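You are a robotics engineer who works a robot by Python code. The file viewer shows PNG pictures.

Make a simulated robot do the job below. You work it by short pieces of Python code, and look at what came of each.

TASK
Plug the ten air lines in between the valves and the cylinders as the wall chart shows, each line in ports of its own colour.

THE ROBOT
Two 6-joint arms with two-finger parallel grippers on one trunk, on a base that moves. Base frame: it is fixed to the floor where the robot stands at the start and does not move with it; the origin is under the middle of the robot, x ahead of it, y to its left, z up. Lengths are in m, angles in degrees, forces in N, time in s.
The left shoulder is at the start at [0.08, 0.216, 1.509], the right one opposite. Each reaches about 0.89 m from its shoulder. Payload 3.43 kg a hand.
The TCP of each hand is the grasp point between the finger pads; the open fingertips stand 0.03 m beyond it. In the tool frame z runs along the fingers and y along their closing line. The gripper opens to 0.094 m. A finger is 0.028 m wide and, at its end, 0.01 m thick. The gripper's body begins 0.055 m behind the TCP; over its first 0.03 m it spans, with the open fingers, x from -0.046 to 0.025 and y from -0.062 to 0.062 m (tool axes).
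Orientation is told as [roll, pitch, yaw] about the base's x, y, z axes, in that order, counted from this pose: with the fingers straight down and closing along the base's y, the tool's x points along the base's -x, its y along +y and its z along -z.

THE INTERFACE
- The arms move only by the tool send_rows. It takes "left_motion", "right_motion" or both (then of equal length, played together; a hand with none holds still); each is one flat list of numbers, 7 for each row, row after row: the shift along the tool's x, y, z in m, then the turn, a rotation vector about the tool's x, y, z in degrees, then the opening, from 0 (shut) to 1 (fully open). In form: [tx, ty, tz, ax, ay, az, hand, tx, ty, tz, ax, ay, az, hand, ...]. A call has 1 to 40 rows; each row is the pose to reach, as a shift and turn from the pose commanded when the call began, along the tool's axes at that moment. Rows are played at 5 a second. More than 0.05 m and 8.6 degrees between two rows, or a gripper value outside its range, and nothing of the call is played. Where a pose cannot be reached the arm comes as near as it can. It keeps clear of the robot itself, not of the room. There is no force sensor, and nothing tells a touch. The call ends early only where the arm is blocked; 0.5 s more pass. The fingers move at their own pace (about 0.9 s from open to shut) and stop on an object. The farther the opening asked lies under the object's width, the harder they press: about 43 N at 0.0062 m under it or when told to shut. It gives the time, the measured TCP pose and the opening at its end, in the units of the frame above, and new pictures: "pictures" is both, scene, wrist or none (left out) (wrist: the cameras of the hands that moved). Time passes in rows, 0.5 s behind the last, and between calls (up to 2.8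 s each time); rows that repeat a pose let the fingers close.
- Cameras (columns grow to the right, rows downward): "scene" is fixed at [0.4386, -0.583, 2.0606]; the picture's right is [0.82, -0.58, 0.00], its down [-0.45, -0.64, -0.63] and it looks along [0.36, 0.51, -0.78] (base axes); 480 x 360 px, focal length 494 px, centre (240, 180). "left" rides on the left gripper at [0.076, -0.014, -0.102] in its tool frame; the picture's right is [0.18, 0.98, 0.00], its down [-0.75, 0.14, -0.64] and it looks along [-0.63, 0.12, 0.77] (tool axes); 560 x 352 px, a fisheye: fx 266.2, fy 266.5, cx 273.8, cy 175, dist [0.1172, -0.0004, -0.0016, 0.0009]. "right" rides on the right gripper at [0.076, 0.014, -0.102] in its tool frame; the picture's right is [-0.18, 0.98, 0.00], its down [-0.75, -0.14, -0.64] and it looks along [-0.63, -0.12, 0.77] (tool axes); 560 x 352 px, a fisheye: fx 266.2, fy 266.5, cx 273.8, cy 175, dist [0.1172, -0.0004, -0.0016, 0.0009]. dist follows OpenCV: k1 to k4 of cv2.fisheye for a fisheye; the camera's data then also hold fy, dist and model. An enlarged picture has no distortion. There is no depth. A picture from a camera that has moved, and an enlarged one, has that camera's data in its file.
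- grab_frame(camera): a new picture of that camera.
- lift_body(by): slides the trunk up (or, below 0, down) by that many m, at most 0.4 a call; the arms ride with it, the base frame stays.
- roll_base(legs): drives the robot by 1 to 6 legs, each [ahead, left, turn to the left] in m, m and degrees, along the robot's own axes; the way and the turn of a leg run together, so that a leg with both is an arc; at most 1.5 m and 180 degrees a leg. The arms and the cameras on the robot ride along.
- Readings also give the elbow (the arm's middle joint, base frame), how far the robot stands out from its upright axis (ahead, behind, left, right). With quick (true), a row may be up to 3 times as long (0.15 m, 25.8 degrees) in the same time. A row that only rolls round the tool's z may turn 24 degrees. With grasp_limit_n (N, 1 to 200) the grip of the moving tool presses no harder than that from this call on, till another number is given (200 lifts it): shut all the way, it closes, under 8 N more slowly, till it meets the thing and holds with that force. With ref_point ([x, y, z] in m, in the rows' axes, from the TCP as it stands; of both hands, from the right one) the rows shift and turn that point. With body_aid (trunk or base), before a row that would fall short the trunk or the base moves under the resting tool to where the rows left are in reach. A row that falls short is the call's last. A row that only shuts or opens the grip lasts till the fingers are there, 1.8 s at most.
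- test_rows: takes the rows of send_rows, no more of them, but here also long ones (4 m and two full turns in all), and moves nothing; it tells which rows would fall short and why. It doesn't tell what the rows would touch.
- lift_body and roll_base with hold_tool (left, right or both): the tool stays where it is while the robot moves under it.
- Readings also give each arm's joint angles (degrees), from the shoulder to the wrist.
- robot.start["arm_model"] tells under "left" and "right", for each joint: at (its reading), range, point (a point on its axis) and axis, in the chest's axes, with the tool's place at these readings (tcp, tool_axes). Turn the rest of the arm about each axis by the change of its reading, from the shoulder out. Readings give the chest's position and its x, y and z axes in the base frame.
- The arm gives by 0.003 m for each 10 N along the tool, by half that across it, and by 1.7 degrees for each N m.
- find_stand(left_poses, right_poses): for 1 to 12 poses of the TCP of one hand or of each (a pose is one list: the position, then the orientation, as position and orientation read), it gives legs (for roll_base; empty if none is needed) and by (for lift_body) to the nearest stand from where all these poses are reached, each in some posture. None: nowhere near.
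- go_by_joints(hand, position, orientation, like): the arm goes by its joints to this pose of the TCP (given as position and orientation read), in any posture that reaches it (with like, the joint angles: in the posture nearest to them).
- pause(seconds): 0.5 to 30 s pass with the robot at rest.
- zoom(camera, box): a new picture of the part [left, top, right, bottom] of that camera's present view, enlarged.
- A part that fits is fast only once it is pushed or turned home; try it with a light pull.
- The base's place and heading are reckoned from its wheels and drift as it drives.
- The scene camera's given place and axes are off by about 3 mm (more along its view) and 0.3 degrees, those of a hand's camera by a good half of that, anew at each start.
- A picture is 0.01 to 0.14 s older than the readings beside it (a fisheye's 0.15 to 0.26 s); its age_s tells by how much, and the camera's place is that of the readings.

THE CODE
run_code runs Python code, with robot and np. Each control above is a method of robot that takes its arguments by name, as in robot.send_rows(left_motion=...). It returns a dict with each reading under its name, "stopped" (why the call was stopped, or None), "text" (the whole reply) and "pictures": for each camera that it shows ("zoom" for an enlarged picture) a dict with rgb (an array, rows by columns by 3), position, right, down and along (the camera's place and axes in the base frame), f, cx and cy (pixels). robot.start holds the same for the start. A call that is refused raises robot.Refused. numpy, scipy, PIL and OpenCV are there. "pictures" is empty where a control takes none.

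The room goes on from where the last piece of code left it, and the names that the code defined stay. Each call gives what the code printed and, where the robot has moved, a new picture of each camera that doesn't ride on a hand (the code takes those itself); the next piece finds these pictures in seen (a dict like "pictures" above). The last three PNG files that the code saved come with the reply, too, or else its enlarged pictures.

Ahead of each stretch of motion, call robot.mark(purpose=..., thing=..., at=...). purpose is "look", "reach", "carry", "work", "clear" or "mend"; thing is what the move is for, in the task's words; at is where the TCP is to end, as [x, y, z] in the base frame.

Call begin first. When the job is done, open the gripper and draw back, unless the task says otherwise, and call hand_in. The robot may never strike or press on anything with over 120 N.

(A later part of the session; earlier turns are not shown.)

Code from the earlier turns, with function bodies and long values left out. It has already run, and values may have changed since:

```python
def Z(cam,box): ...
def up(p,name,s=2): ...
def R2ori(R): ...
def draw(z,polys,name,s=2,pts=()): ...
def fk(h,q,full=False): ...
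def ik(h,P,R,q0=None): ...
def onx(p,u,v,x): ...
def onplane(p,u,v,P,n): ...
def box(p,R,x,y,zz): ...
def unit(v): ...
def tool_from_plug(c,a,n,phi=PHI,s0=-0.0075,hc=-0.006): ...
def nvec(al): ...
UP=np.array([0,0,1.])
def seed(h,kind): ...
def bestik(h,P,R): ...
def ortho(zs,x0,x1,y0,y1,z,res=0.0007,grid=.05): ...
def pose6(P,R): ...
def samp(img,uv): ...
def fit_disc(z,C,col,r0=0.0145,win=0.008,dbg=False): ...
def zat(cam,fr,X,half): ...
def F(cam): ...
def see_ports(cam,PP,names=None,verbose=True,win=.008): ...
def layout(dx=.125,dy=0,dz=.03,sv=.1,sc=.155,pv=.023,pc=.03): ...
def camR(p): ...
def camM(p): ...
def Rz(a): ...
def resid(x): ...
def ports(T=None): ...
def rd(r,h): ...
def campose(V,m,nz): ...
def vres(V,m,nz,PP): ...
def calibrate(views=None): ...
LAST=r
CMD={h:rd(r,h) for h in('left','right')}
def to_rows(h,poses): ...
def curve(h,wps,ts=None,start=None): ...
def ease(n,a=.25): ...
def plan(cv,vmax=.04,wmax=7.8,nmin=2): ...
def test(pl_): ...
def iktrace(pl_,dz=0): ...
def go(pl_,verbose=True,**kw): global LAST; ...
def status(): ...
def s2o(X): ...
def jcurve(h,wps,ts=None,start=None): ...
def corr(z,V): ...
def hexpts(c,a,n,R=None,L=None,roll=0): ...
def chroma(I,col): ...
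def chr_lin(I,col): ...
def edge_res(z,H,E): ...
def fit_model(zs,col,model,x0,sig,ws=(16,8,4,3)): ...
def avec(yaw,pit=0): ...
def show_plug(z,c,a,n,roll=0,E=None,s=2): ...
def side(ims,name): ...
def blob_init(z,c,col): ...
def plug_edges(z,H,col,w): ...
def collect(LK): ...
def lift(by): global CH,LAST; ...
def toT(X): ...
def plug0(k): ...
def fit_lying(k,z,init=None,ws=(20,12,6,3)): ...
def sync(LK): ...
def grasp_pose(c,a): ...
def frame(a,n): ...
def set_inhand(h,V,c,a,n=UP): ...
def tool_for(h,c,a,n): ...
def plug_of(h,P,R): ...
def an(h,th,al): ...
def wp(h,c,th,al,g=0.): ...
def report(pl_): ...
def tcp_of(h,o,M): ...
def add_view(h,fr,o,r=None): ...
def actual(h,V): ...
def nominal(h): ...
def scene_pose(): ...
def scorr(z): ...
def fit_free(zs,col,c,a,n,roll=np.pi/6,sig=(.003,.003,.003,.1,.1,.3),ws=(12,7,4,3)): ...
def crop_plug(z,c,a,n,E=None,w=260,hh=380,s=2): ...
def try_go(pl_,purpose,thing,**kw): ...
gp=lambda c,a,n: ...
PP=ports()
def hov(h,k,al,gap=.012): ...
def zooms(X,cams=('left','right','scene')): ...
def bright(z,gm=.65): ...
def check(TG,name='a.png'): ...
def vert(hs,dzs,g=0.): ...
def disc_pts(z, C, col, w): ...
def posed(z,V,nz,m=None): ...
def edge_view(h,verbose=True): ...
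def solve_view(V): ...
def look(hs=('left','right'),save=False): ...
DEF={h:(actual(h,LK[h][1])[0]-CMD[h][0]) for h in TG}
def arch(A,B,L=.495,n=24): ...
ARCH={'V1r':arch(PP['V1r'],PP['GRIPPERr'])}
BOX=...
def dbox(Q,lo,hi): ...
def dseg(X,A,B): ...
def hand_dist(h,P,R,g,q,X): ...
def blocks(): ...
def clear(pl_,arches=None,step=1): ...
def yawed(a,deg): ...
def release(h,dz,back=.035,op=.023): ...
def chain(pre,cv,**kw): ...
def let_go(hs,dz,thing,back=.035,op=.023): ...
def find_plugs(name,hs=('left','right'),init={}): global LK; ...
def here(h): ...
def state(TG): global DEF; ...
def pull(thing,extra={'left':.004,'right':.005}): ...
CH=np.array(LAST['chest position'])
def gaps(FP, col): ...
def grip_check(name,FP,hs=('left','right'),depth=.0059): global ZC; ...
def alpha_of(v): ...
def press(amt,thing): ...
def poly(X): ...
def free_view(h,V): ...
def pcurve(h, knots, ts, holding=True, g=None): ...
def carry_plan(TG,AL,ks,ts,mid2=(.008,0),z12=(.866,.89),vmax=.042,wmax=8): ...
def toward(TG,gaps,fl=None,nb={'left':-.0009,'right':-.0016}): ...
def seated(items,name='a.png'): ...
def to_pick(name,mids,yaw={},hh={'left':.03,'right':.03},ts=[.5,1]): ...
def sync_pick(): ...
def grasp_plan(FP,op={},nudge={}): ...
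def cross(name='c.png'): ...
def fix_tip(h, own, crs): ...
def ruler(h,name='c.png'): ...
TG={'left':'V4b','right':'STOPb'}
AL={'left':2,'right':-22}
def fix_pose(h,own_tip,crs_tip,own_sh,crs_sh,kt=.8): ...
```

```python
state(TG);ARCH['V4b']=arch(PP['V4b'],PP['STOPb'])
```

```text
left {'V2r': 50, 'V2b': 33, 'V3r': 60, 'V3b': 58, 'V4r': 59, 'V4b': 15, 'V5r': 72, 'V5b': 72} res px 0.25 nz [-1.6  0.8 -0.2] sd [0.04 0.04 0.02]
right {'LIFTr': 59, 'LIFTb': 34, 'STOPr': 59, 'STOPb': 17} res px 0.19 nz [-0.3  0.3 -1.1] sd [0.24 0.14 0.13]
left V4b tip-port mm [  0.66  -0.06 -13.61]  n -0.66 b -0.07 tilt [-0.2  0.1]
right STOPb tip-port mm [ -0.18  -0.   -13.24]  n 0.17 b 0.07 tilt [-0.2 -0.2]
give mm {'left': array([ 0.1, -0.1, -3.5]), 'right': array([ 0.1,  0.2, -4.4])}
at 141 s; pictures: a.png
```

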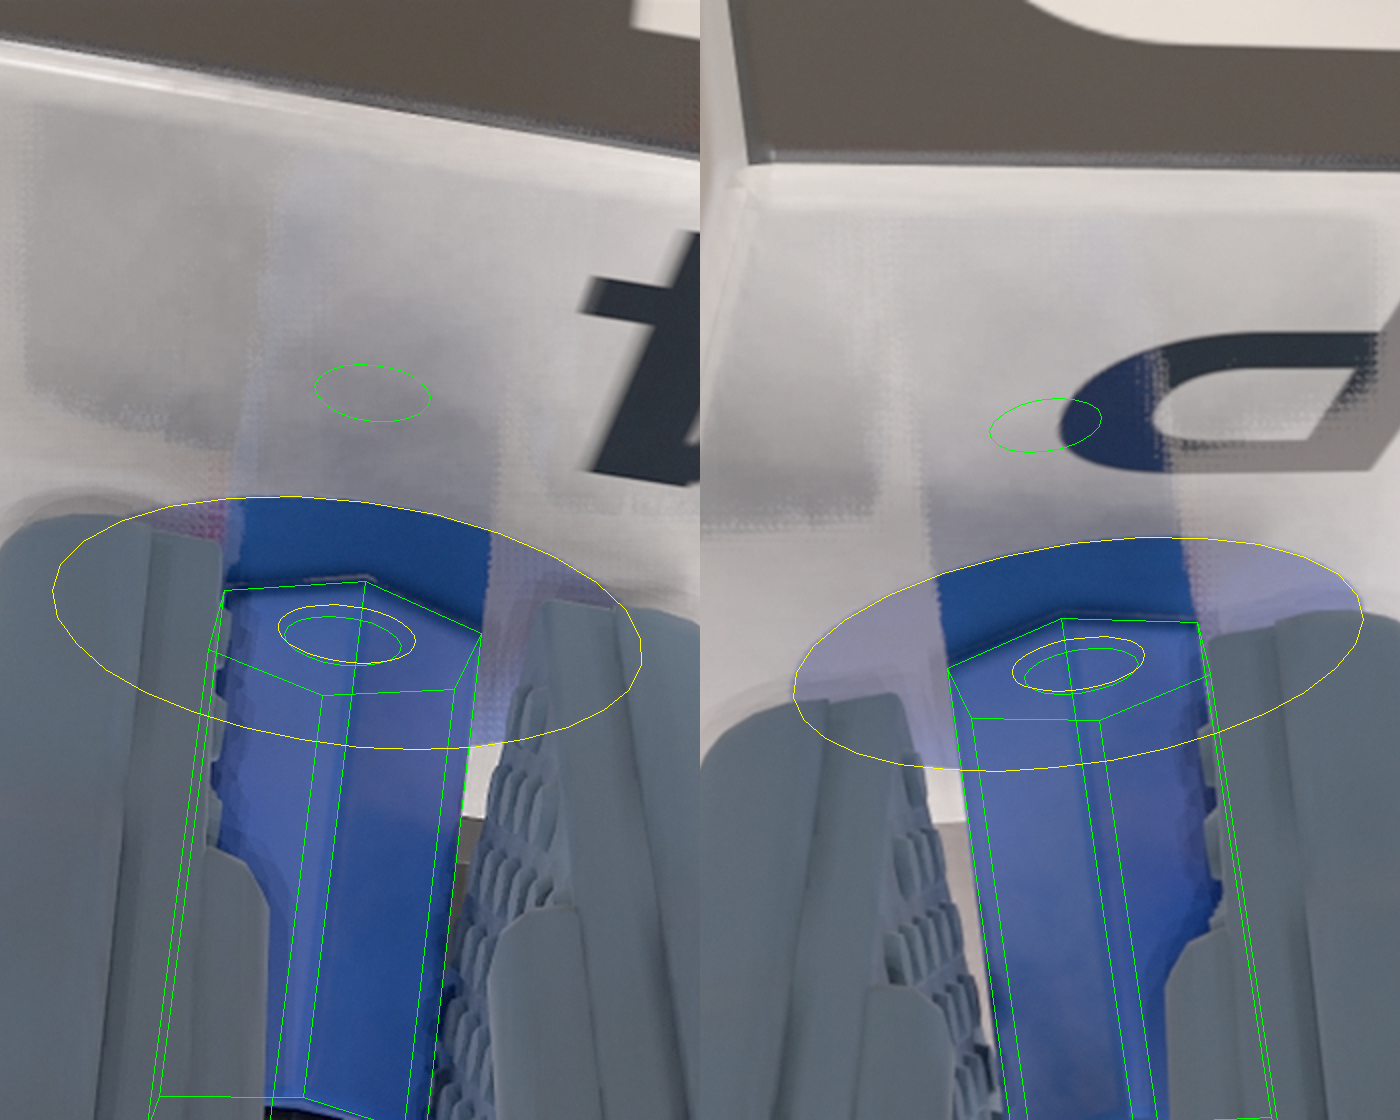

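```python
let_go(TG,{h:DEF[h][2] for h in TG},'blue air line')
pl_=to_pick('b1',{'left':[((.82,.16,.905),50,50)],'right':[((.92,-.25,.945),50,-60)]});clear(pl_)
r=try_go(pl_,'reach','fourth blue air line (both plugs)')
```

```text
left limit [55, 55, 54, 52, 49, 45, 39, 33, 27, 21, 17, 13, 11, 10, 11, 12, 15, 17, 19, 20, 20] 
  lines  19fi 23fi 30fi . . . . . . . . . . . . . . . . . .  
  blocks 29fi 29fi . . . . . . . . . . . . . . . . . . . 
right limit [54, 52, 48, 43, 37, 31, 26, 22, 18, 15, 13, 12, 12, 12, 13, 13, 12, 12, 11, 11, 10] 
  lines  21fi 25fi . . . . . . . . . . . . . . . . . . .  
  blocks 30fi . . . . . . . . . . . . . . . . . . . . 
left [0.744  0.3527 0.8993] err mm [-0.   1.5 -0.6] deg [-0.19 -0.14  0.35] open 0.0235 [-16.3, -14.3, 0.0, 90.0, -46.4, -94.8, -66.5]
right [ 0.7705 -0.1475  0.9   ] err mm [-0.3 -0.5  0.1] deg [ 0.11 -0.19  0.03] open 0.0233 [-35.8, -5.4, 0.0, 81.7, -41.6, -104.6, -57.2]
chest [0.4378, 0.049, 1.5055] t 147.8
at 148 s; pictures: scene
```

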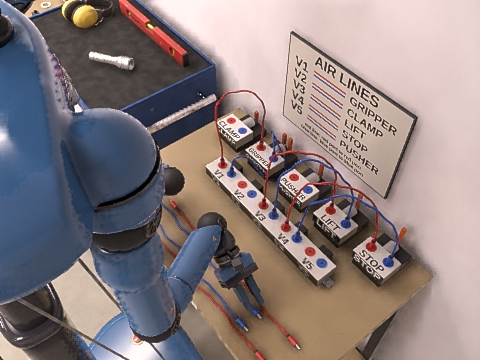

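```python
FP=find_plugs('b1');ruler('right','b.png')
za=scorr(Z('scene',[200,80,420,280]));draw(za,list(ARCH.values()),'c.png',s=3)
```

```text
left {} res px None nz [0. 0. 0.] sd None
right {'V4b': 60, 'V5r': 72, 'V5b': 72} res px 0.23 nz [ 0.6 -0.7  0.4] sd [0.14 0.55 0.35]
left actual-cmd [ 0.5  0.1 -0. ]
('b1', 'left') [0.742  0.3681 0.8472] moved [-1.1 -3. ] yaw 93.1 roll 30.0 res 0.04 70
right actual-cmd [0.2 0.3 0.6]
('b1', 'right') [ 0.7716 -0.1659  0.8472] moved [-0.1  1. ] yaw -87.0 roll 29.0 res 0.08 91
at 148 s; pictures: a.png, b.png, c.png
```

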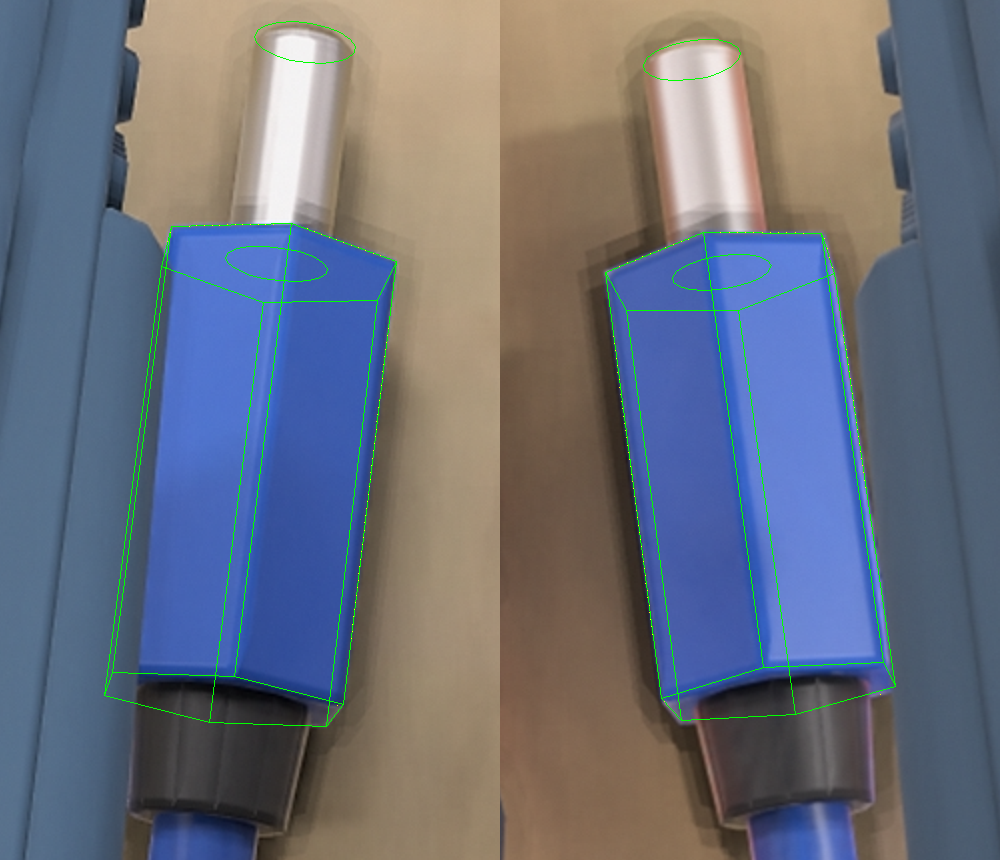

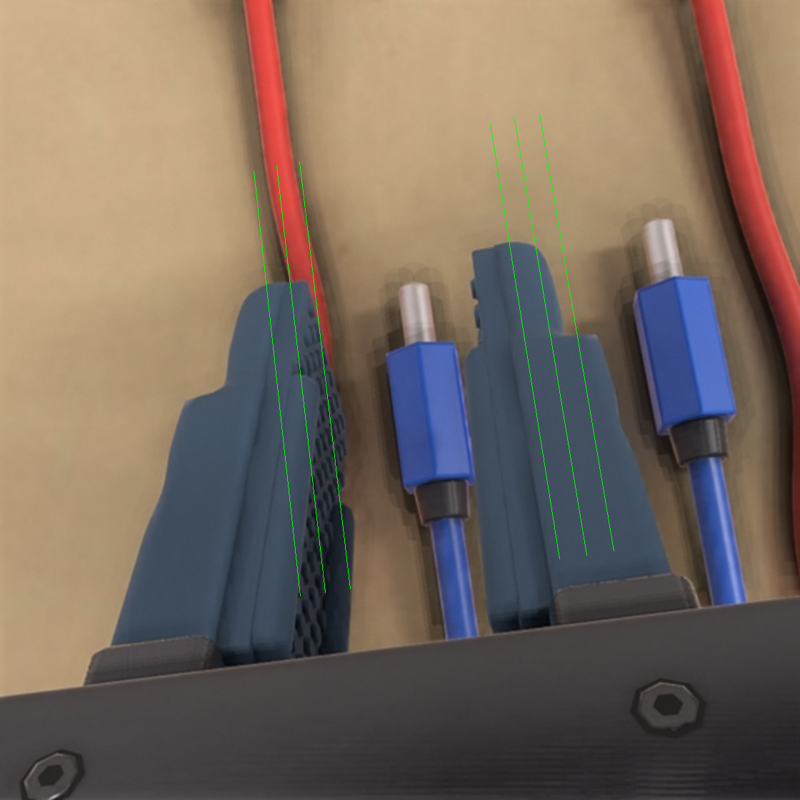

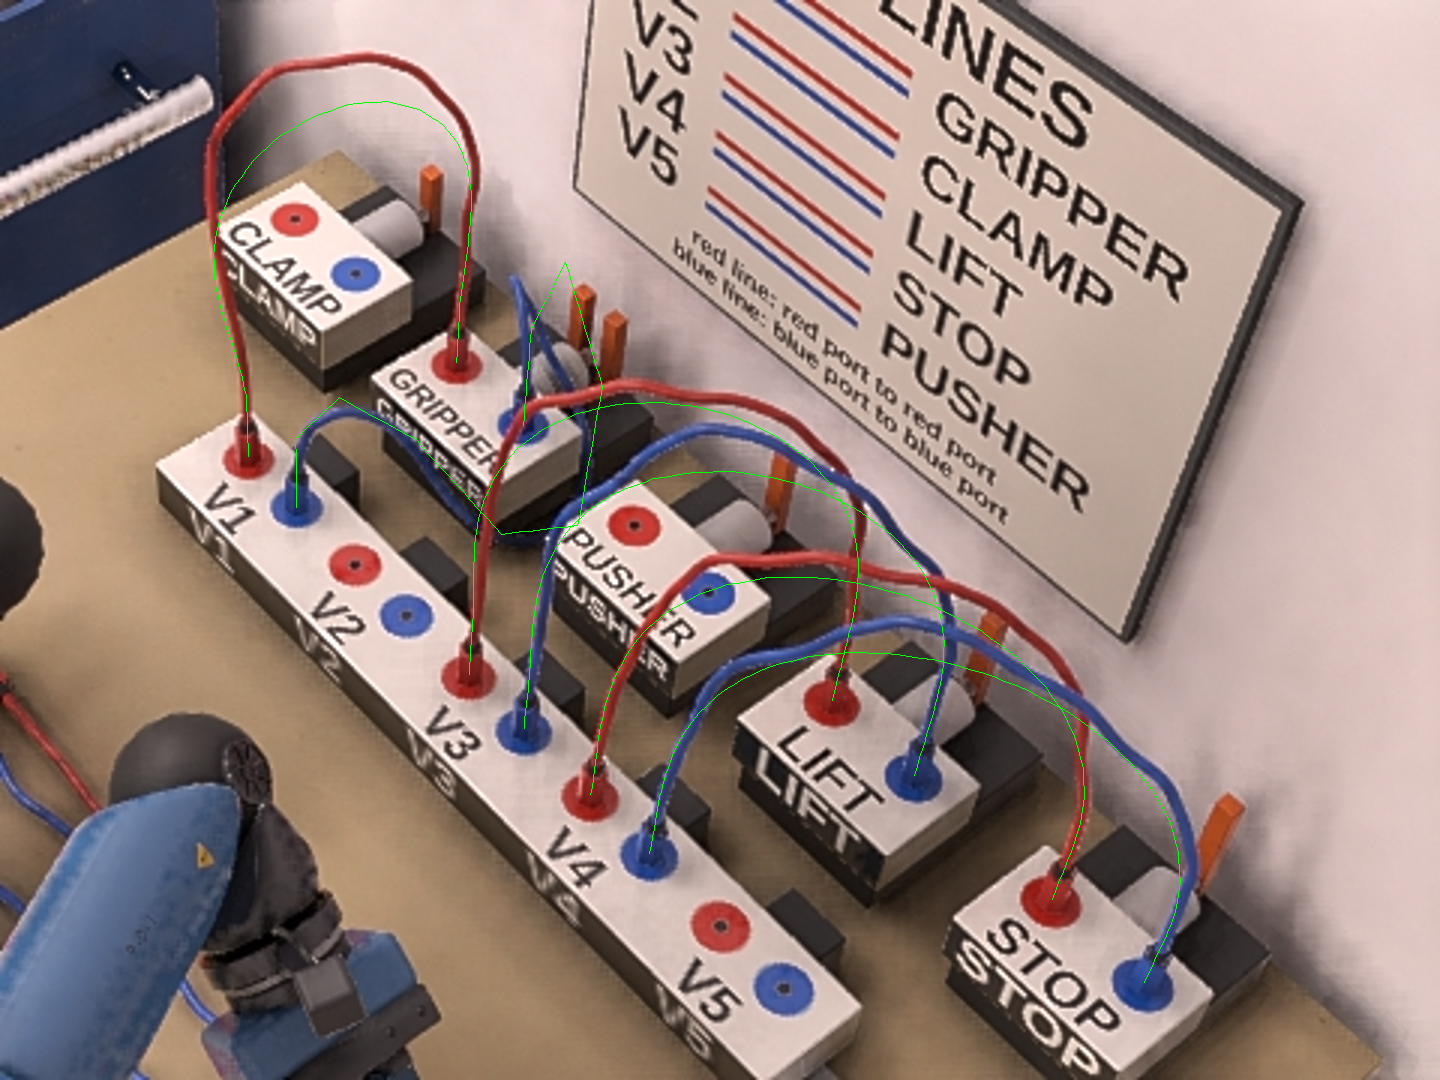

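```python
sync_pick(); pl_=grasp_plan(FP,op={'right':.018},nudge={'right':(-.0012,-.0045)})
for h in pl_: print(h,[ (p.round(4).tolist(),round(g*.094,4)) for p,R,g in pl_[h]])
try_go(pl_,'reach','blue air line for V5 to PUSHER')
```

```text
left [([0.744, 0.3501, 0.8969], 0.023), ([0.7433, 0.3487, 0.8909], 0.023), ([0.7431, 0.3483, 0.8843], 0.023), ([0.7431, 0.3483, 0.8783], 0.023), ([0.7431, 0.3483, 0.8735], 0.023), ([0.7431, 0.3483, 0.8708], 0.023), ([0.7431, 0.3483, 0.8699], 0.023), ([0.7431, 0.3483, 0.8699], 0.0)]
right [([0.7703, -0.1465, 0.8975], 0.018), ([0.7696, -0.1462, 0.8912], 0.018), ([0.7694, -0.1461, 0.8819], 0.018), ([0.7694, -0.1461, 0.8771], 0.018), ([0.7661, -0.1463, 0.8761], 0.018), ([0.7661, -0.1463, 0.8719], 0.018), ([0.7661, -0.1463, 0.8699], 0.018), ([0.7661, -0.1463, 0.8699], 0.0)]
left [0.7424 0.3478 0.8693] err mm [-0.7 -0.5 -0.6] deg [0.5  0.03 0.05] open 0.0135 [-17.7, -12.1, 0.0, 81.9, -46.2, -92.1, -61.4]
right [ 0.7644 -0.1444  0.8695] err mm [-1.7  1.9 -0.4] deg [-0.4  -0.09  0.28] open 0.0136 [-36.8, -3.7, 0.0, 74.1, -40.7, -100.7, -52.9]
chest [0.4356, 0.0503, 1.5058] t 150.2
at 150 s; pictures: scene
```

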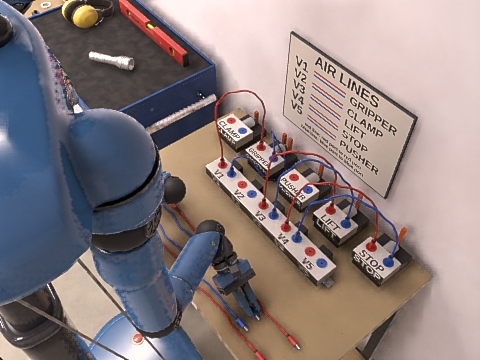

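```python
grip_check('b1',FP)
print({k:(v[:,2].max().round(3),v[0].round(3).tolist(),v[-1].round(3).tolist()) for k,v in ARCH.items()})
print(TG,AL)
```

```text
left {} res px None nz [0. 0. 0.] sd None
right {'V4b': 37, 'V5r': 17, 'V5b': 25} res px 0.21 nz [-0.5 -0.8  0.2] sd [0.22 0.63 0.95]
left actual-cmd [ 0.1 -0.6  0.1] z 0.8700 reading z 0.8693
('b1', 'left') [0.7418 0.3679 0.8466] moved [-0.4  0.3] yaw 92.2 roll 30.0 res 0.07 55
left in hand [-5.1 -0.3 30.5] axis [0.638  0.0156 0.7699]
   s0 -6.9 depth 5.9
right actual-cmd [-0.1  0.5 -0.2] z 0.8697 reading z 0.8695
('b1', 'right') [ 0.767  -0.1668  0.8463] moved [-0.1 -1.1] yaw -87.6 roll 30.0 res 0.11 58
right in hand [-4.5  0.1 31.1] axis [0.6401 0.014  0.7681]
   s0 -7.7 depth 5.9
{'V1r': (np.float64(1.131), [0.97, 0.276, 0.88], [1.096, 0.244, 0.91]), 'V1b': (np.float64(1.02), [0.972, 0.23, 0.877], [1.1, 0.184, 0.907]), 'V3r': (np.float64(1.121), [0.98, 0.076, 0.88], [1.113, -0.065, 0.91]), 'V3b': (np.float64(1.118), [0.983, 0.03, 0.88], [1.116, -0.125, 0.91]), 'V4r': (np.float64(1.109), [0.986, -0.024, 0.88], [1.121, -0.22, 0.91]), 'V4b': (np.float64(1.106), [0.988, -0.07, 0.88], [1.124, -0.28, 0.91])}
{'left': 'V4b', 'right': 'STOPb'} {'left': 2, 'right': -22}
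at 150 s; pictures: a.png, b.png
```

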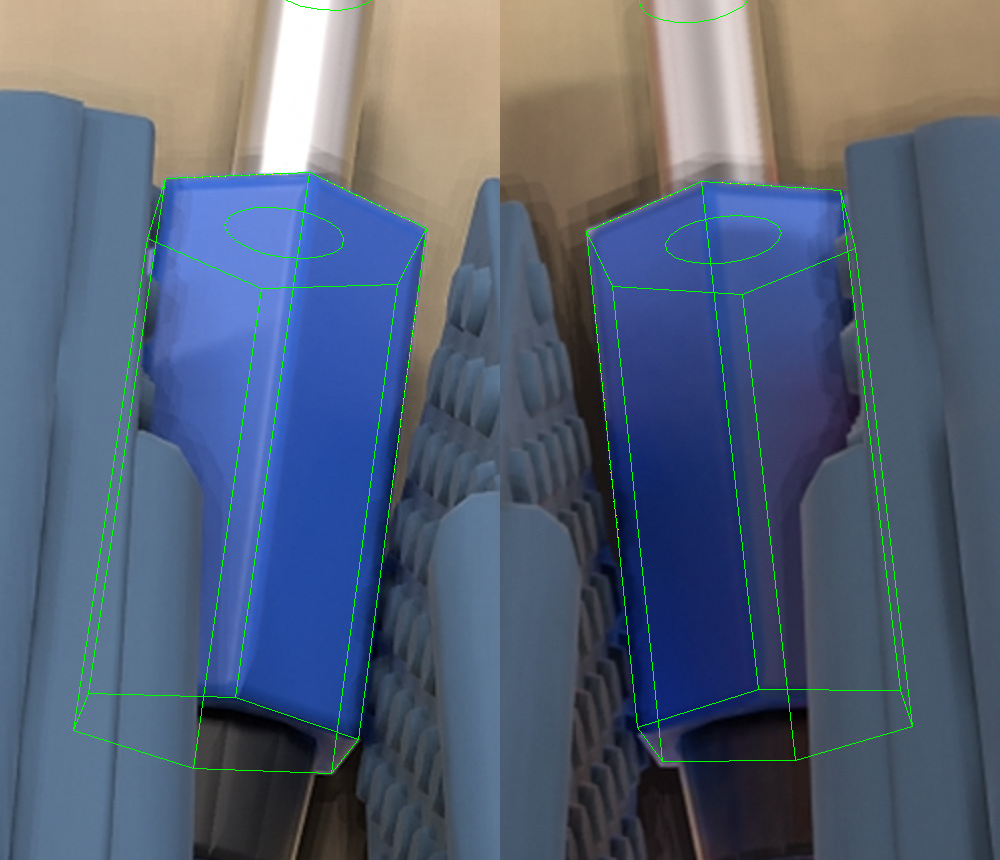

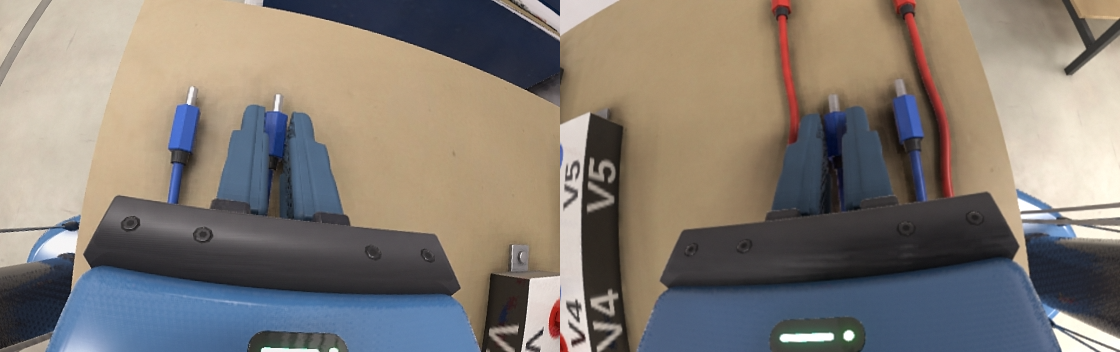

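```python
z=scorr(Z('scene',[200,80,420,300]))
a=draw(z,[],None,s=2);b=draw(z,list(ARCH.values()),None,s=2)
side([a,b],'a.png');print(a.size, BOX)
print(Z('scene',[230,120,330,220])['rgb'].shape)
```

```text
(960, 720) {'fing': ((-0.014, 0.014), None, (-0.055, 0.03)), 'body': ((-0.025, 0.025), (-0.047, 0.047), (-0.125, -0.055)), 'bump': ((-0.046, -0.02), (-0.02, 0.02), (-0.125, -0.075)), 'cam': ((0.06, 0.092), (-0.03, 0.03), (-0.118, -0.086))}
(360, 480, 3)
at 150 s; pictures: a.png
```

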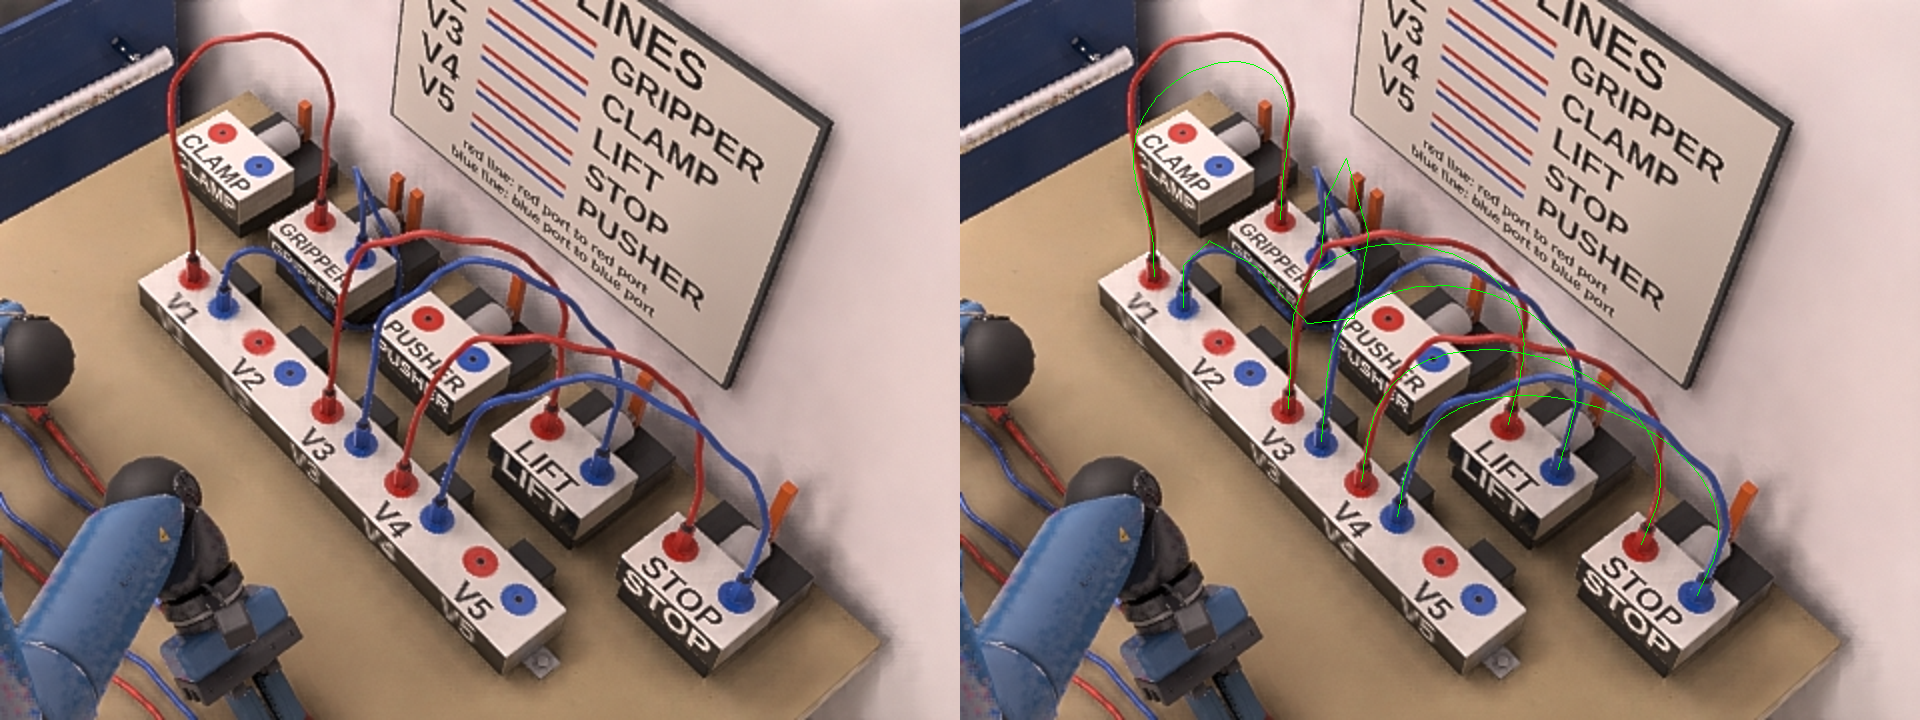

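```python
TG={'left':'PUSHERb','right':'V5b'};AL={'left':50,'right':-22}
print(here('left'),here('right'))
ks={'left':[((.835,.285,.965),70,72),((.95,.16,1.05),88,42),((1.065,.085,1.03),90,46)],
    'right':[((.85,-.125,.965),70,-68),((.935,-.145,1.035),88,-38),((.98,-.165,.985),90,-25)]}
pl_=carry_plan(TG,AL,ks,ts=[.09,.25,.45,.66,.84,1]);print(len(pl_['left']));report(pl_);clear(pl_)
XA={k:v for k,v in ARCH.items()}
for i in range(len(pl_['left'])):
    X={h:plug_of(h,*pl_[h][i][:2]) for h in pl_}
    if -X['left'][1][2]>.99:
        A=arch(X['right'][0]-UP*.013,X['left'][0]-UP*.013)
        o=[]
        for k in('V3r','V3b','V4r','V4b'):
            D=np.linalg.norm(A[:,None,:2]-ARCH[k][None,:,:2],axis=2);ia,ib=np.unravel_index(D.argmin(),D.shape)
            o.append('%s %s'%(k,'%.0f'%((A[ia,2]-ARCH[k][ib,2])*1e3) if D.min()<.006 else '-'))
        print(i,o)
test(pl_)
```

```text
[0.7417 0.3683 0.8464] [ 0.767  -0.1672  0.8464]
37
0 [0.742 0.368 0.847] [ 0.767 -0.167  0.847] sep 0.536 tilt [1, 1] wrists 0.18
2 [0.742 0.368 0.851] [ 0.767 -0.167  0.851] sep 0.535 tilt [4, 4] wrists 0.20
4 [0.742 0.366 0.858] [ 0.767 -0.165  0.858] sep 0.532 tilt [10, 10] wrists 0.24
6 [0.742 0.363 0.867] [ 0.767 -0.162  0.867] sep 0.526 tilt [19, 19] wrists 0.29
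8 [0.744 0.358 0.876] [ 0.768 -0.156  0.876] sep 0.514 tilt [30, 30] wrists 0.36
10 [0.749 0.349 0.886] [ 0.772 -0.146  0.886] sep 0.496 tilt [42, 42] wrists 0.44
12 [0.763 0.335 0.905] [ 0.785 -0.138  0.905] sep 0.473 tilt [52, 52] wrists 0.50
14 [0.796 0.313 0.933] [ 0.815 -0.129  0.934] sep 0.443 tilt [62, 62] wrists 0.54
16 [0.833 0.287 0.963] [ 0.848 -0.125  0.964] sep 0.412 tilt [70, 70] wrists 0.57
18 [0.869 0.249 0.998] [ 0.879 -0.128  0.993] sep 0.378 tilt [77, 77] wrists 0.57
20 [0.909 0.201 1.034] [ 0.91  -0.137  1.022] sep 0.338 tilt [84, 84] wrists 0.54
22 [0.951 0.159 1.05 ] [ 0.936 -0.145  1.035] sep 0.305 tilt [88, 88] wrists 0.50
24 [1.001 0.127 1.046] [ 0.957 -0.154  1.023] sep 0.285 tilt [89, 89] wrists 0.47
26 [1.049 0.098 1.036] [ 0.975 -0.163  0.997] sep 0.274 tilt [90, 90] wrists 0.45
code36:21: RuntimeWarning: invalid value encountered in arcsin
  print(i,X['left'][0].round(3),X['right'][0].round(3),'sep %.3f'%np.linalg.norm(X['left'][0]-X['right'][0]),'tilt',[round(np.degrees(np.arcsin(-X[h][1][2]))) for h in X],'wrists %.2f'%np.linalg.norm(W['left']-W['right']))
Traceback (most recent call last):
  File "code141", line 5, in <module>
    pl_=carry_plan(TG,AL,ks,ts=[.09,.25,.45,.66,.84,1]);print(len(pl_['left']));report(pl_);clear(pl_)
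                                                                                ~~~~~~^^^^^
  File "code36", line 21, in report
    print(i,X['left'][0].round(3),X['right'][0].round(3),'sep %.3f'%np.linalg.norm(X['left'][0]-X['right'][0]),'tilt',[round(np.degrees(np.arcsin(-X[h][1][2]))) for h in X],'wrists %.2f'%np.linalg.norm(W['left']-W['right']))
                                                                                                                       ~~~~~^^^^^^^^^^^^^^^^^^^^^^^^^^^^^^^^^^^^
ValueError: cannot convert float NaN to integer
at 150 s; pictures: none, as the robot has not moved
```

```python
def report(pl_):
    for i in range(0,len(pl_['left']),2):
        X={h:plug_of(h,*pl_[h][i][:2]) for h in pl_};W={h:pl_[h][i][0]-.205*pl_[h][i][1][:,2] for h in pl_}
        print(i,X['left'][0].round(3),X['right'][0].round(3),'sep %.3f'%np.linalg.norm(X['left'][0]-X['right'][0]),'tilt',[round(np.degrees(np.arcsin(np.clip(-X[h][1][2],-1,1)))) for h in X],'wrists %.2f'%np.linalg.norm(W['left']-W['right']))
def over(pl_,keys):
    for i in range(0,len(pl_['left']),2):
        X={h:plug_of(h,*pl_[h][i][:2]) for h in pl_}
        if -X['left'][1][2]>.99:
            A=arch(X['right'][0]-UP*.013,X['left'][0]-UP*.013);o=[]
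            for k in keys:
                D=np.linalg.norm(A[:,None,:2]-ARCH[k][None,:,:2],axis=2);ia,ib=np.unravel_index(D.argmin(),D.shape)
                o.append('%s %s'%(k,'%.0f'%((A[ia,2]-ARCH[k][ib,2])*1e3) if D.min()<.006 else '-'))
            print(i,o)
clear(pl_);over(pl_,('V3r','V3b','V4r','V4b'));test(pl_)
```

```text
left limit [24, 24, 24, 25, 26, 27, 28, 28, 28, 27, 25, 22, 19, 15, 13, 12, 12, 13, 16, 20, 25, 28, 31, 35, 37, 39, 42, 44, 47, 50, 53, 56, 59, 59, 56, 54, 54] 
  lines  . . . . . . . . . . . . . . . . . . . . . . . . . . . . 21bo 19bo 19bo 19bo 18bo 18bo 17bo 17bo 17bo  
  blocks . . . . . . . . . . . . . . . . . . . . . . . . . . . . . . . . . . 29fi 24fi 23fi 
right limit [15, 15, 15, 16, 17, 18, 19, 20, 22, 23, 23, 22, 20, 18, 17, 16, 16, 17, 18, 20, 23, 26, 29, 32, 35, 38, 41, 43, 46, 49, 51, 53, 55, 57, 58, 59, 59] 
  lines  . . . . . . . . . . . . . . . . . . . . . . . . . . . . . . . . . . . . .  
  blocks . . . . . . . . . . . . . . . . . . . . . . . . . . . . . . . . . . 28fi 25fi 24fi 
20 ['V3r -', 'V3b -', 'V4r -', 'V4b -']
22 ['V3r -', 'V3b -', 'V4r -', 'V4b -']
24 ['V3r 127', 'V3b 199', 'V4r -', 'V4b -']
26 ['V3r 82', 'V3b 105', 'V4r 141', 'V4b 173']
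28 ['V3r 64', 'V3b 77', 'V4r 101', 'V4b 109']
30 ['V3r 43', 'V3b 54', 'V4r 66', 'V4b 75']
32 ['V3r 30', 'V3b 33', 'V4r 45', 'V4b 46']
34 ['V3r 17', 'V3b 20', 'V4r 29', 'V4b 34']
36 ['V3r 12', 'V3b 16', 'V4r 24', 'V4b 30']
every row is in reach
at 150 s; pictures: scene
```

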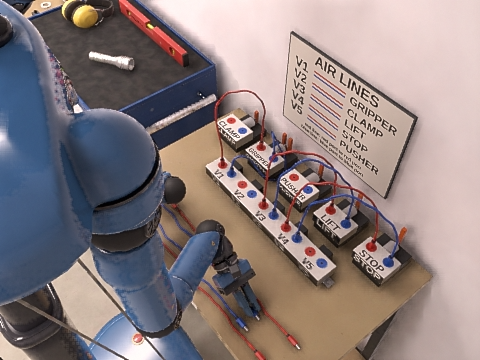

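```python
for al in (55,60):
    AL={'left':al,'right':-22}
    ks={'left':[((.835,.285,.965),70,72),((.95,.16,1.05),88,48),((1.065,.088,1.03),90,al-4)],
    'right':[((.85,-.125,.965),70,-68),((.935,-.145,1.035),88,-38),((.98,-.165,.985),90,-25)]}
    pl_=carry_plan(TG,AL,ks,ts=[.09,.25,.45,.66,.84,1]);print(al,len(pl_['left']));clear({'left':pl_['left']})
    for k in ARCH:
        q=LAST['left_joint angles'];o=[]
        for P,R,g in pl_['left'][18::2]:
            q,e,m=ik('left',P-CH,R,q);d,w=hand_dist('left',P,R,g,q,ARCH[k]);o.append('%.0f%s'%(d*1e3,w[:2]))
        if k in('V1r','V1b','V3r'):print(k,o)
```

```text
55 32
left limit [24, 24, 25, 26, 27, 28, 28, 28, 26, 24, 20, 16, 13, 12, 12, 14, 17, 22, 27, 30, 33, 35, 38, 41, 44, 48, 52, 55, 58, 54, 52, 51] 
  lines  . . . . . . . . . . . . . . . . . . . . . . . . 28bo 27bo 27bo 27bo 27bo 26bo 26bo 26bo  
  blocks . . . . . . . . . . . . . . . . . . . . . . . . . . . . . . 25fi 23fi 
V1r ['49bo', '44bo', '41bo', '59bo', '57fo', '61fo', '66fo']
V1b ['95fi', '92fi', '87fi', '82bo', '61bo', '57bo', '56bo']
V3r ['108fi', '51fi', '46fi', '28bo', '27bo', '27bo', '26bo']
60 32
left limit [24, 24, 25, 26, 27, 28, 28, 28, 26, 24, 20, 16, 13, 12, 12, 14, 17, 22, 27, 30, 32, 34, 36, 39, 42, 45, 49, 53, 54, 50, 48, 47] 
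  lines  . . . . . . . . . . . . . . . . . . . . . . . . . . . . . . . .  
  blocks . . . . . . . . . . . . . . . . . . . . . . . . . . . . . . 25fi 23fi 
V1r ['49bo', '43bo', '36bo', '52bo', '46fo', '51fo', '56fo']
V1b ['95fi', '92fi', '87fi', '76bo', '57bo', '53bo', '51bo']
V3r ['108fi', '51fi', '47fi', '33bo', '33bo', '34bo', '34bo']
at 150 s; pictures: none, as the robot has not moved
```

```python
AL={'left':56,'right':-22}
ks={'left':[((.835,.285,.965),70,72),((.95,.158,1.05),88,48),((1.065,.088,1.03),90,51)],
    'right':[((.85,-.125,.965),70,-68),((.935,-.145,1.035),88,-38),((.98,-.165,.985),90,-25)]}
pl_=carry_plan(TG,AL,ks,ts=[.10,.26,.46,.67,.84,1],vmax=.038);print(len(pl_['left']))
try_go(pl_,'carry','blue air line from V5 to PUSHER')
```

```text
34
left [1.0948 0.0476 0.9599] err mm [-0.1 -0.2 -1.7] deg [-0.05 -0.19  0.1 ] open 0.0134 [-12.6, 28.4, 0.0, 52.4, 31.7, -53.2, -53.1]
right [ 0.9733 -0.1774  0.9316] err mm [ 0.4  1.8 -0.8] deg [ 0.09 -0.29 -0.03] open 0.0135 [11.0, -1.7, 0.0, 88.5, 26.8, -55.4, -45.6]
chest [0.4381, 0.0493, 1.5069] t 157.3
at 157 s; pictures: scene
```

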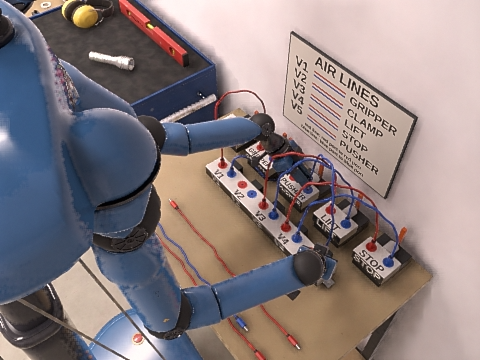

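```python
state(TG);cross();up(Z('scene',[240,110,400,300]),'b.png',1)
```

```text
left {'PUSHERr': 72, 'PUSHERb': 72, 'V4r': 25, 'LIFTr': 60, 'V4b': 29, 'LIFTb': 12, 'V5r': 35, 'STOPr': 52, 'V5b': 49} res px 0.35 nz [-1.4  1.3  1.8] sd [0.05 0.03 0.04]
right {'V3r': 39, 'PUSHERr': 64, 'V3b': 17, 'V4r': 61, 'LIFTr': 36, 'V4b': 60, 'V5r': 72, 'STOPr': 53, 'V5b': 71, 'STOPb': 12} res px 0.27 nz [ 1.4 -1.   1.8] sd [0.05 0.04 0.04]
left PUSHERb tip-port mm [ 0.29 -0.67  8.67]  n -0.71 b -0.17 tilt [ 0.1 -0. ]
right V5b tip-port mm [0.95 0.58 8.3 ]  n -1.11 b 0.12 tilt [0.2 0.1]
give mm {'left': array([-0.4,  0.2,  0.6]), 'right': array([-0.1,  0.1,  0.2])}
right px per mm along n [-18.7  -4.9]
left px per mm along n [18.4 -2.8]
at 157 s; pictures: a.png, c.png, b.png
```

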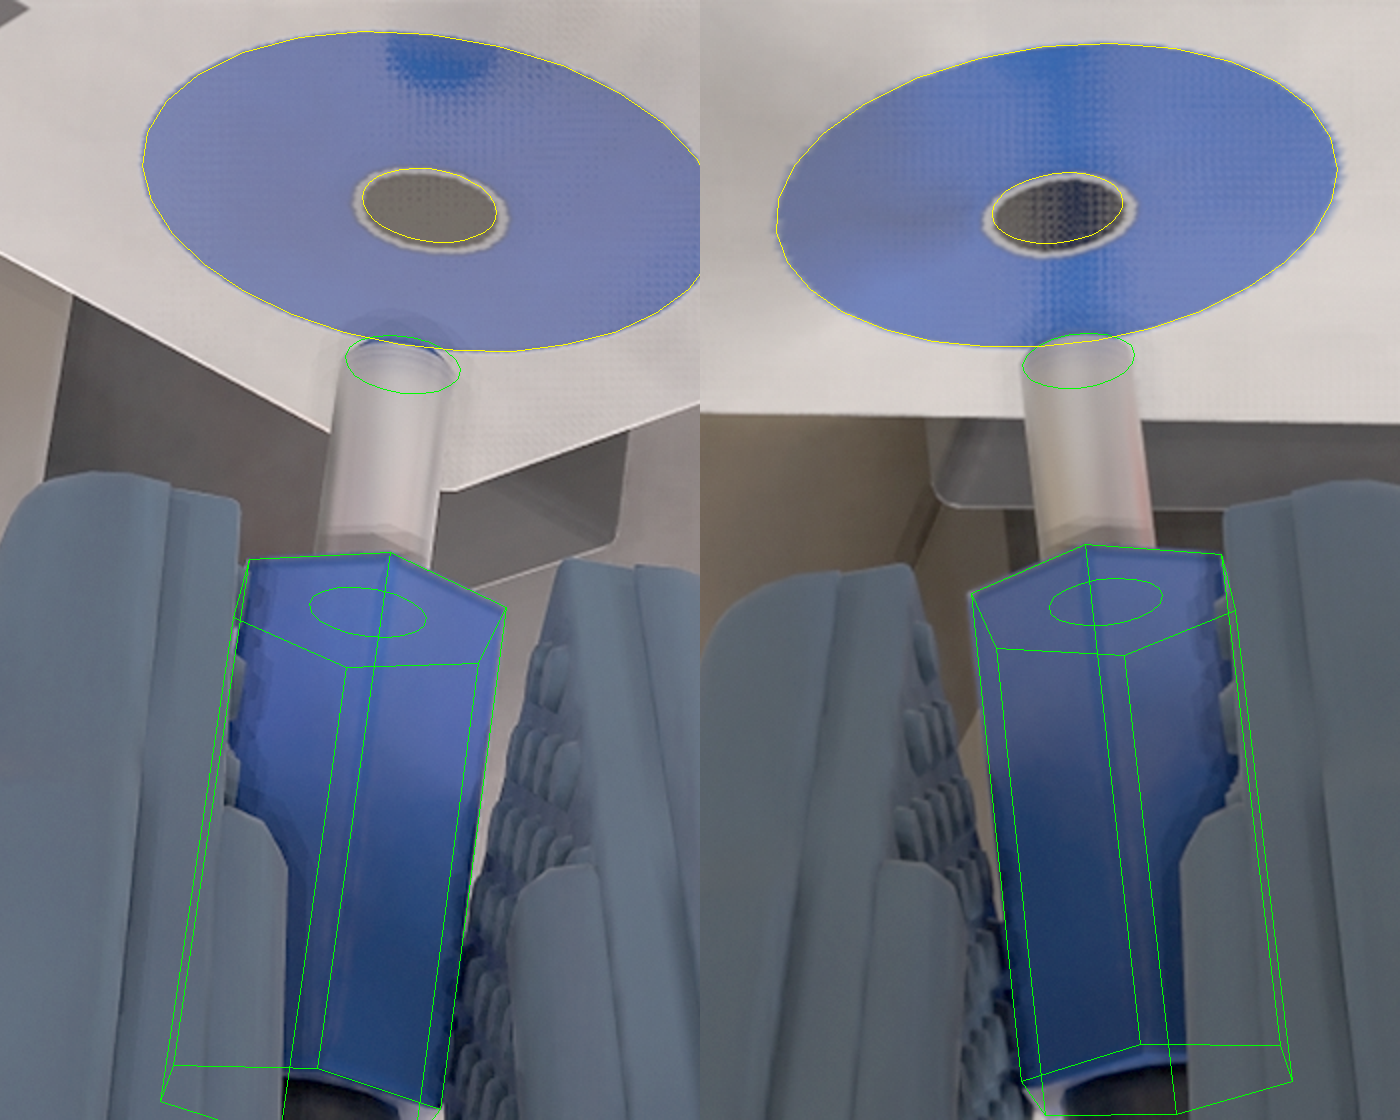

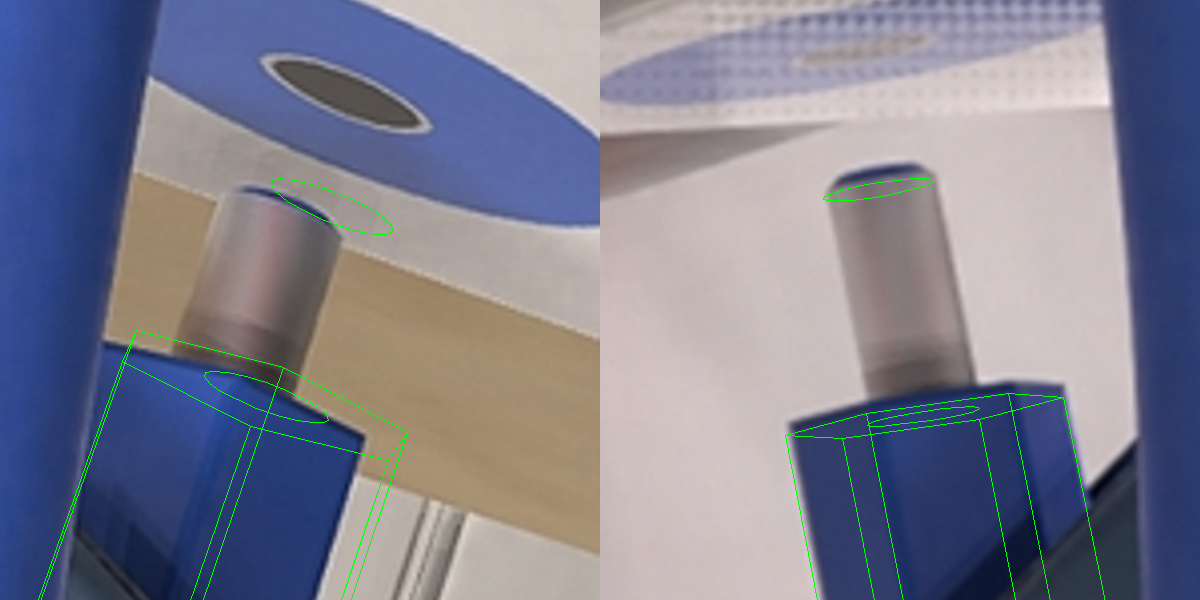

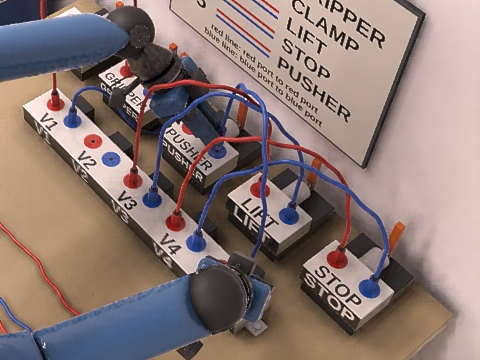

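```python
fix_tip('right',(0,0),(-48,5));fix_tip('left',(0,0),(2,-7))
pl_=toward(TG,[.0055,.003,.0005,-.002,-.004],fl=[.8],nb={'left':-.0003,'right':.0002})
for h in pl_: print(h,((pl_[h][-1][0]-CMD[h][0])*1e3).round(2))
try_go(pl_,'work','blue air line into V5 and PUSHER')
```

```text
right tip off (n,b,a) mm [ 2.19  0.18 -1.19] [0.0001 0.0001]
left tip off (n,b,a) mm [ 0.08 -0.04  0.2 ] [0.0002 0.0002]
left [  0.06   0.37 -12.64]
right [  1.12   0.15 -12.2 ]
left [1.095  0.0498 0.9483] err mm [ 0.4  1.4 -1.3] deg [-0.   -0.25  0.19] open 0.0134 [-12.5, 29.1, 0.0, 49.0, 32.9, -50.9, -55.0]
right [ 0.9739 -0.177   0.9209] err mm [-0.   2.   0.5] deg [-0.01 -0.44 -0.17] open 0.0135 [11.0, -1.2, 0.0, 85.9, 27.5, -53.3, -46.9]
chest [0.437, 0.05, 1.5064] t 158.6
at 159 s; pictures: scene, 1343_zoom.png, 1344_zoom.png, 1345_zoom.png
```

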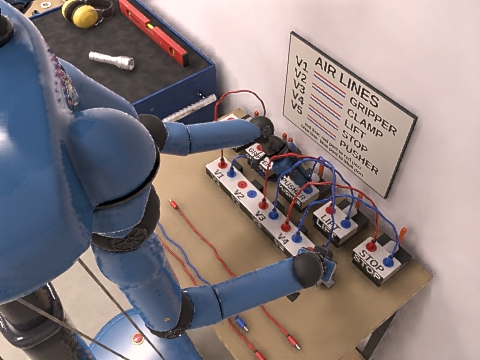

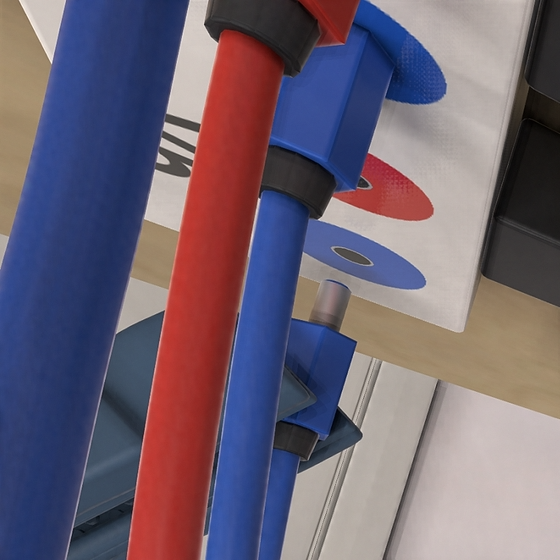

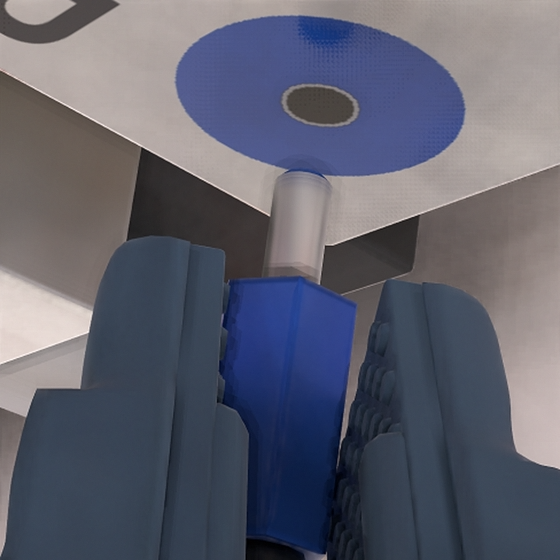

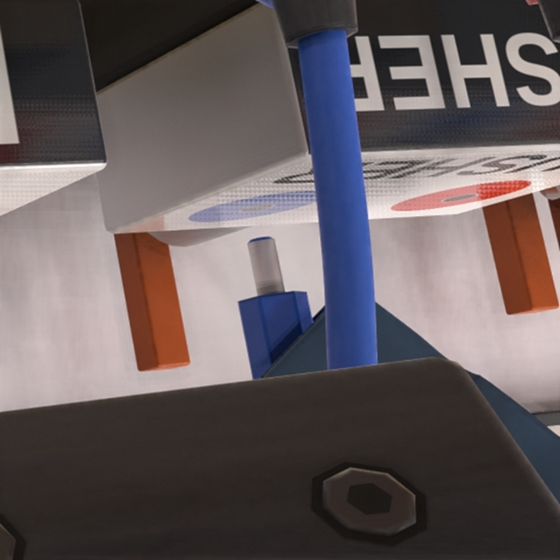

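```python
state(TG)
```

```text
left {'PUSHERr': 72, 'PUSHERb': 64, 'V4r': 34, 'LIFTr': 60, 'V4b': 29, 'V5r': 33, 'STOPr': 44, 'V5b': 35} res px 0.35 nz [-0.5 -0.6  1.3] sd [0.05 0.03 0.03]
right {'V2b': 32, 'V3r': 38, 'V3b': 17, 'V4r': 61, 'LIFTr': 35, 'V4b': 60, 'V5r': 72, 'STOPr': 43, 'V5b': 66, 'STOPb': 12} res px 0.22 nz [-0.2 -0.4  2.3] sd [0.07 0.04 0.05]
left PUSHERb tip-port mm [ 0.29  0.09 -3.02]  n -0.11 b 0.29 tilt [0.3 0. ]
right V5b tip-port mm [ 0.13  0.35 -2.23]  n -0.27 b 0.27 tilt [0.3 0. ]
give mm {'left': array([-0.2,  0.3,  0.9]), 'right': array([0. , 0.4, 1.7])}
at 159 s; pictures: a.png
```

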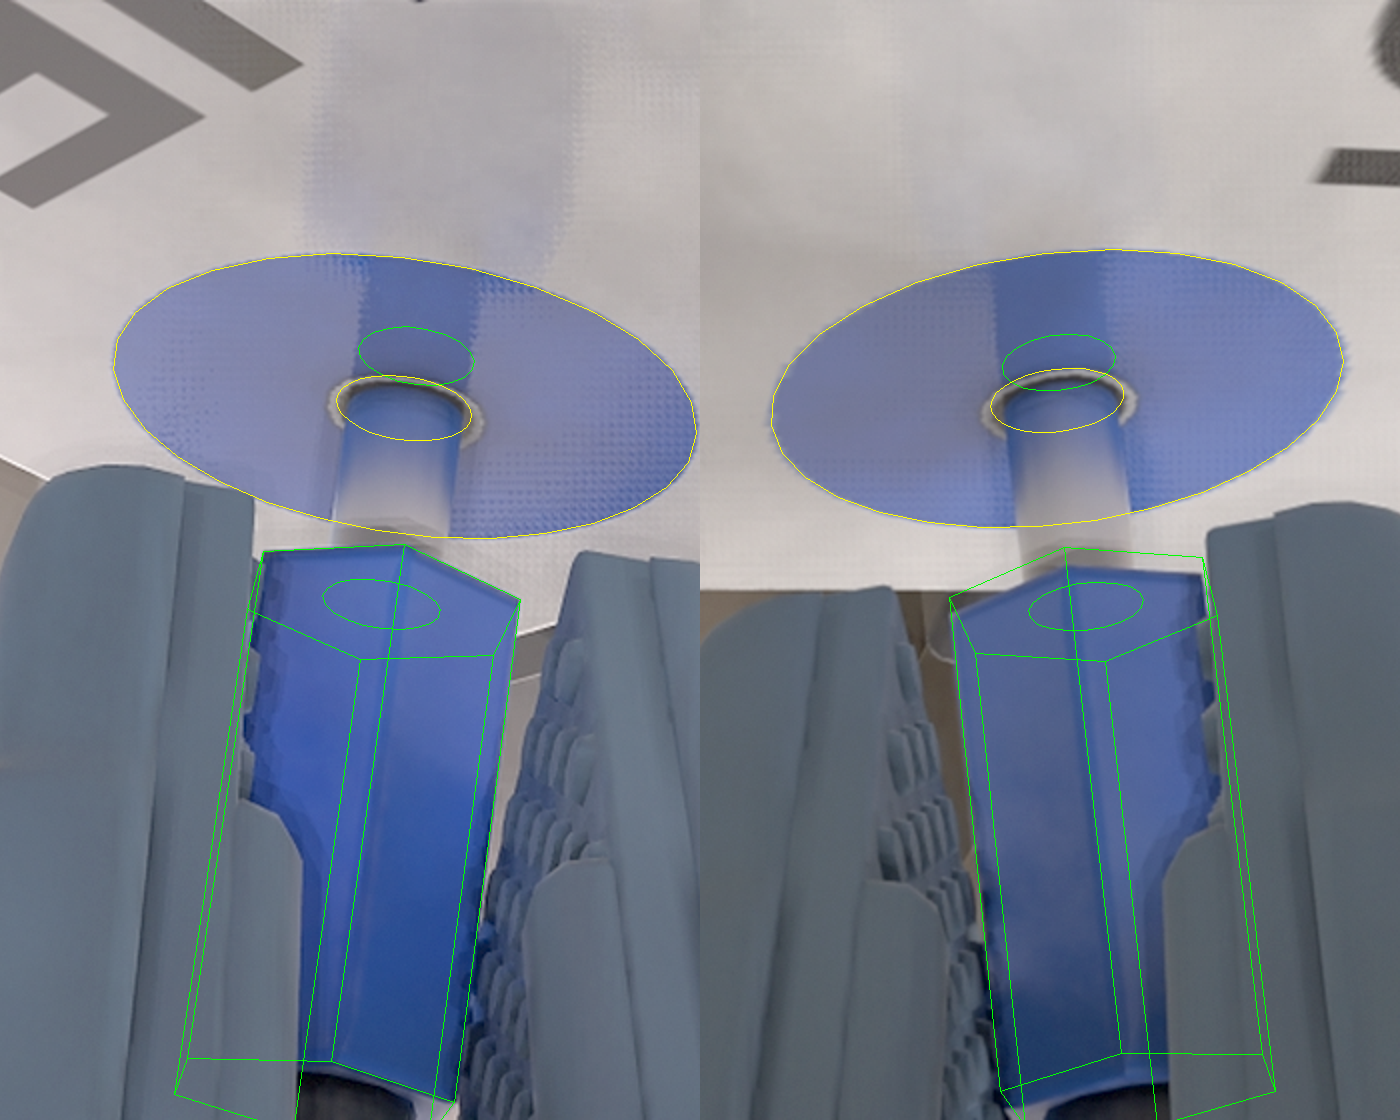

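```python
cross()
```

```text
right px per mm along n [-18.8  -4.9]
left px per mm along n [18.4 -2.8]
at 159 s; pictures: c.png
```

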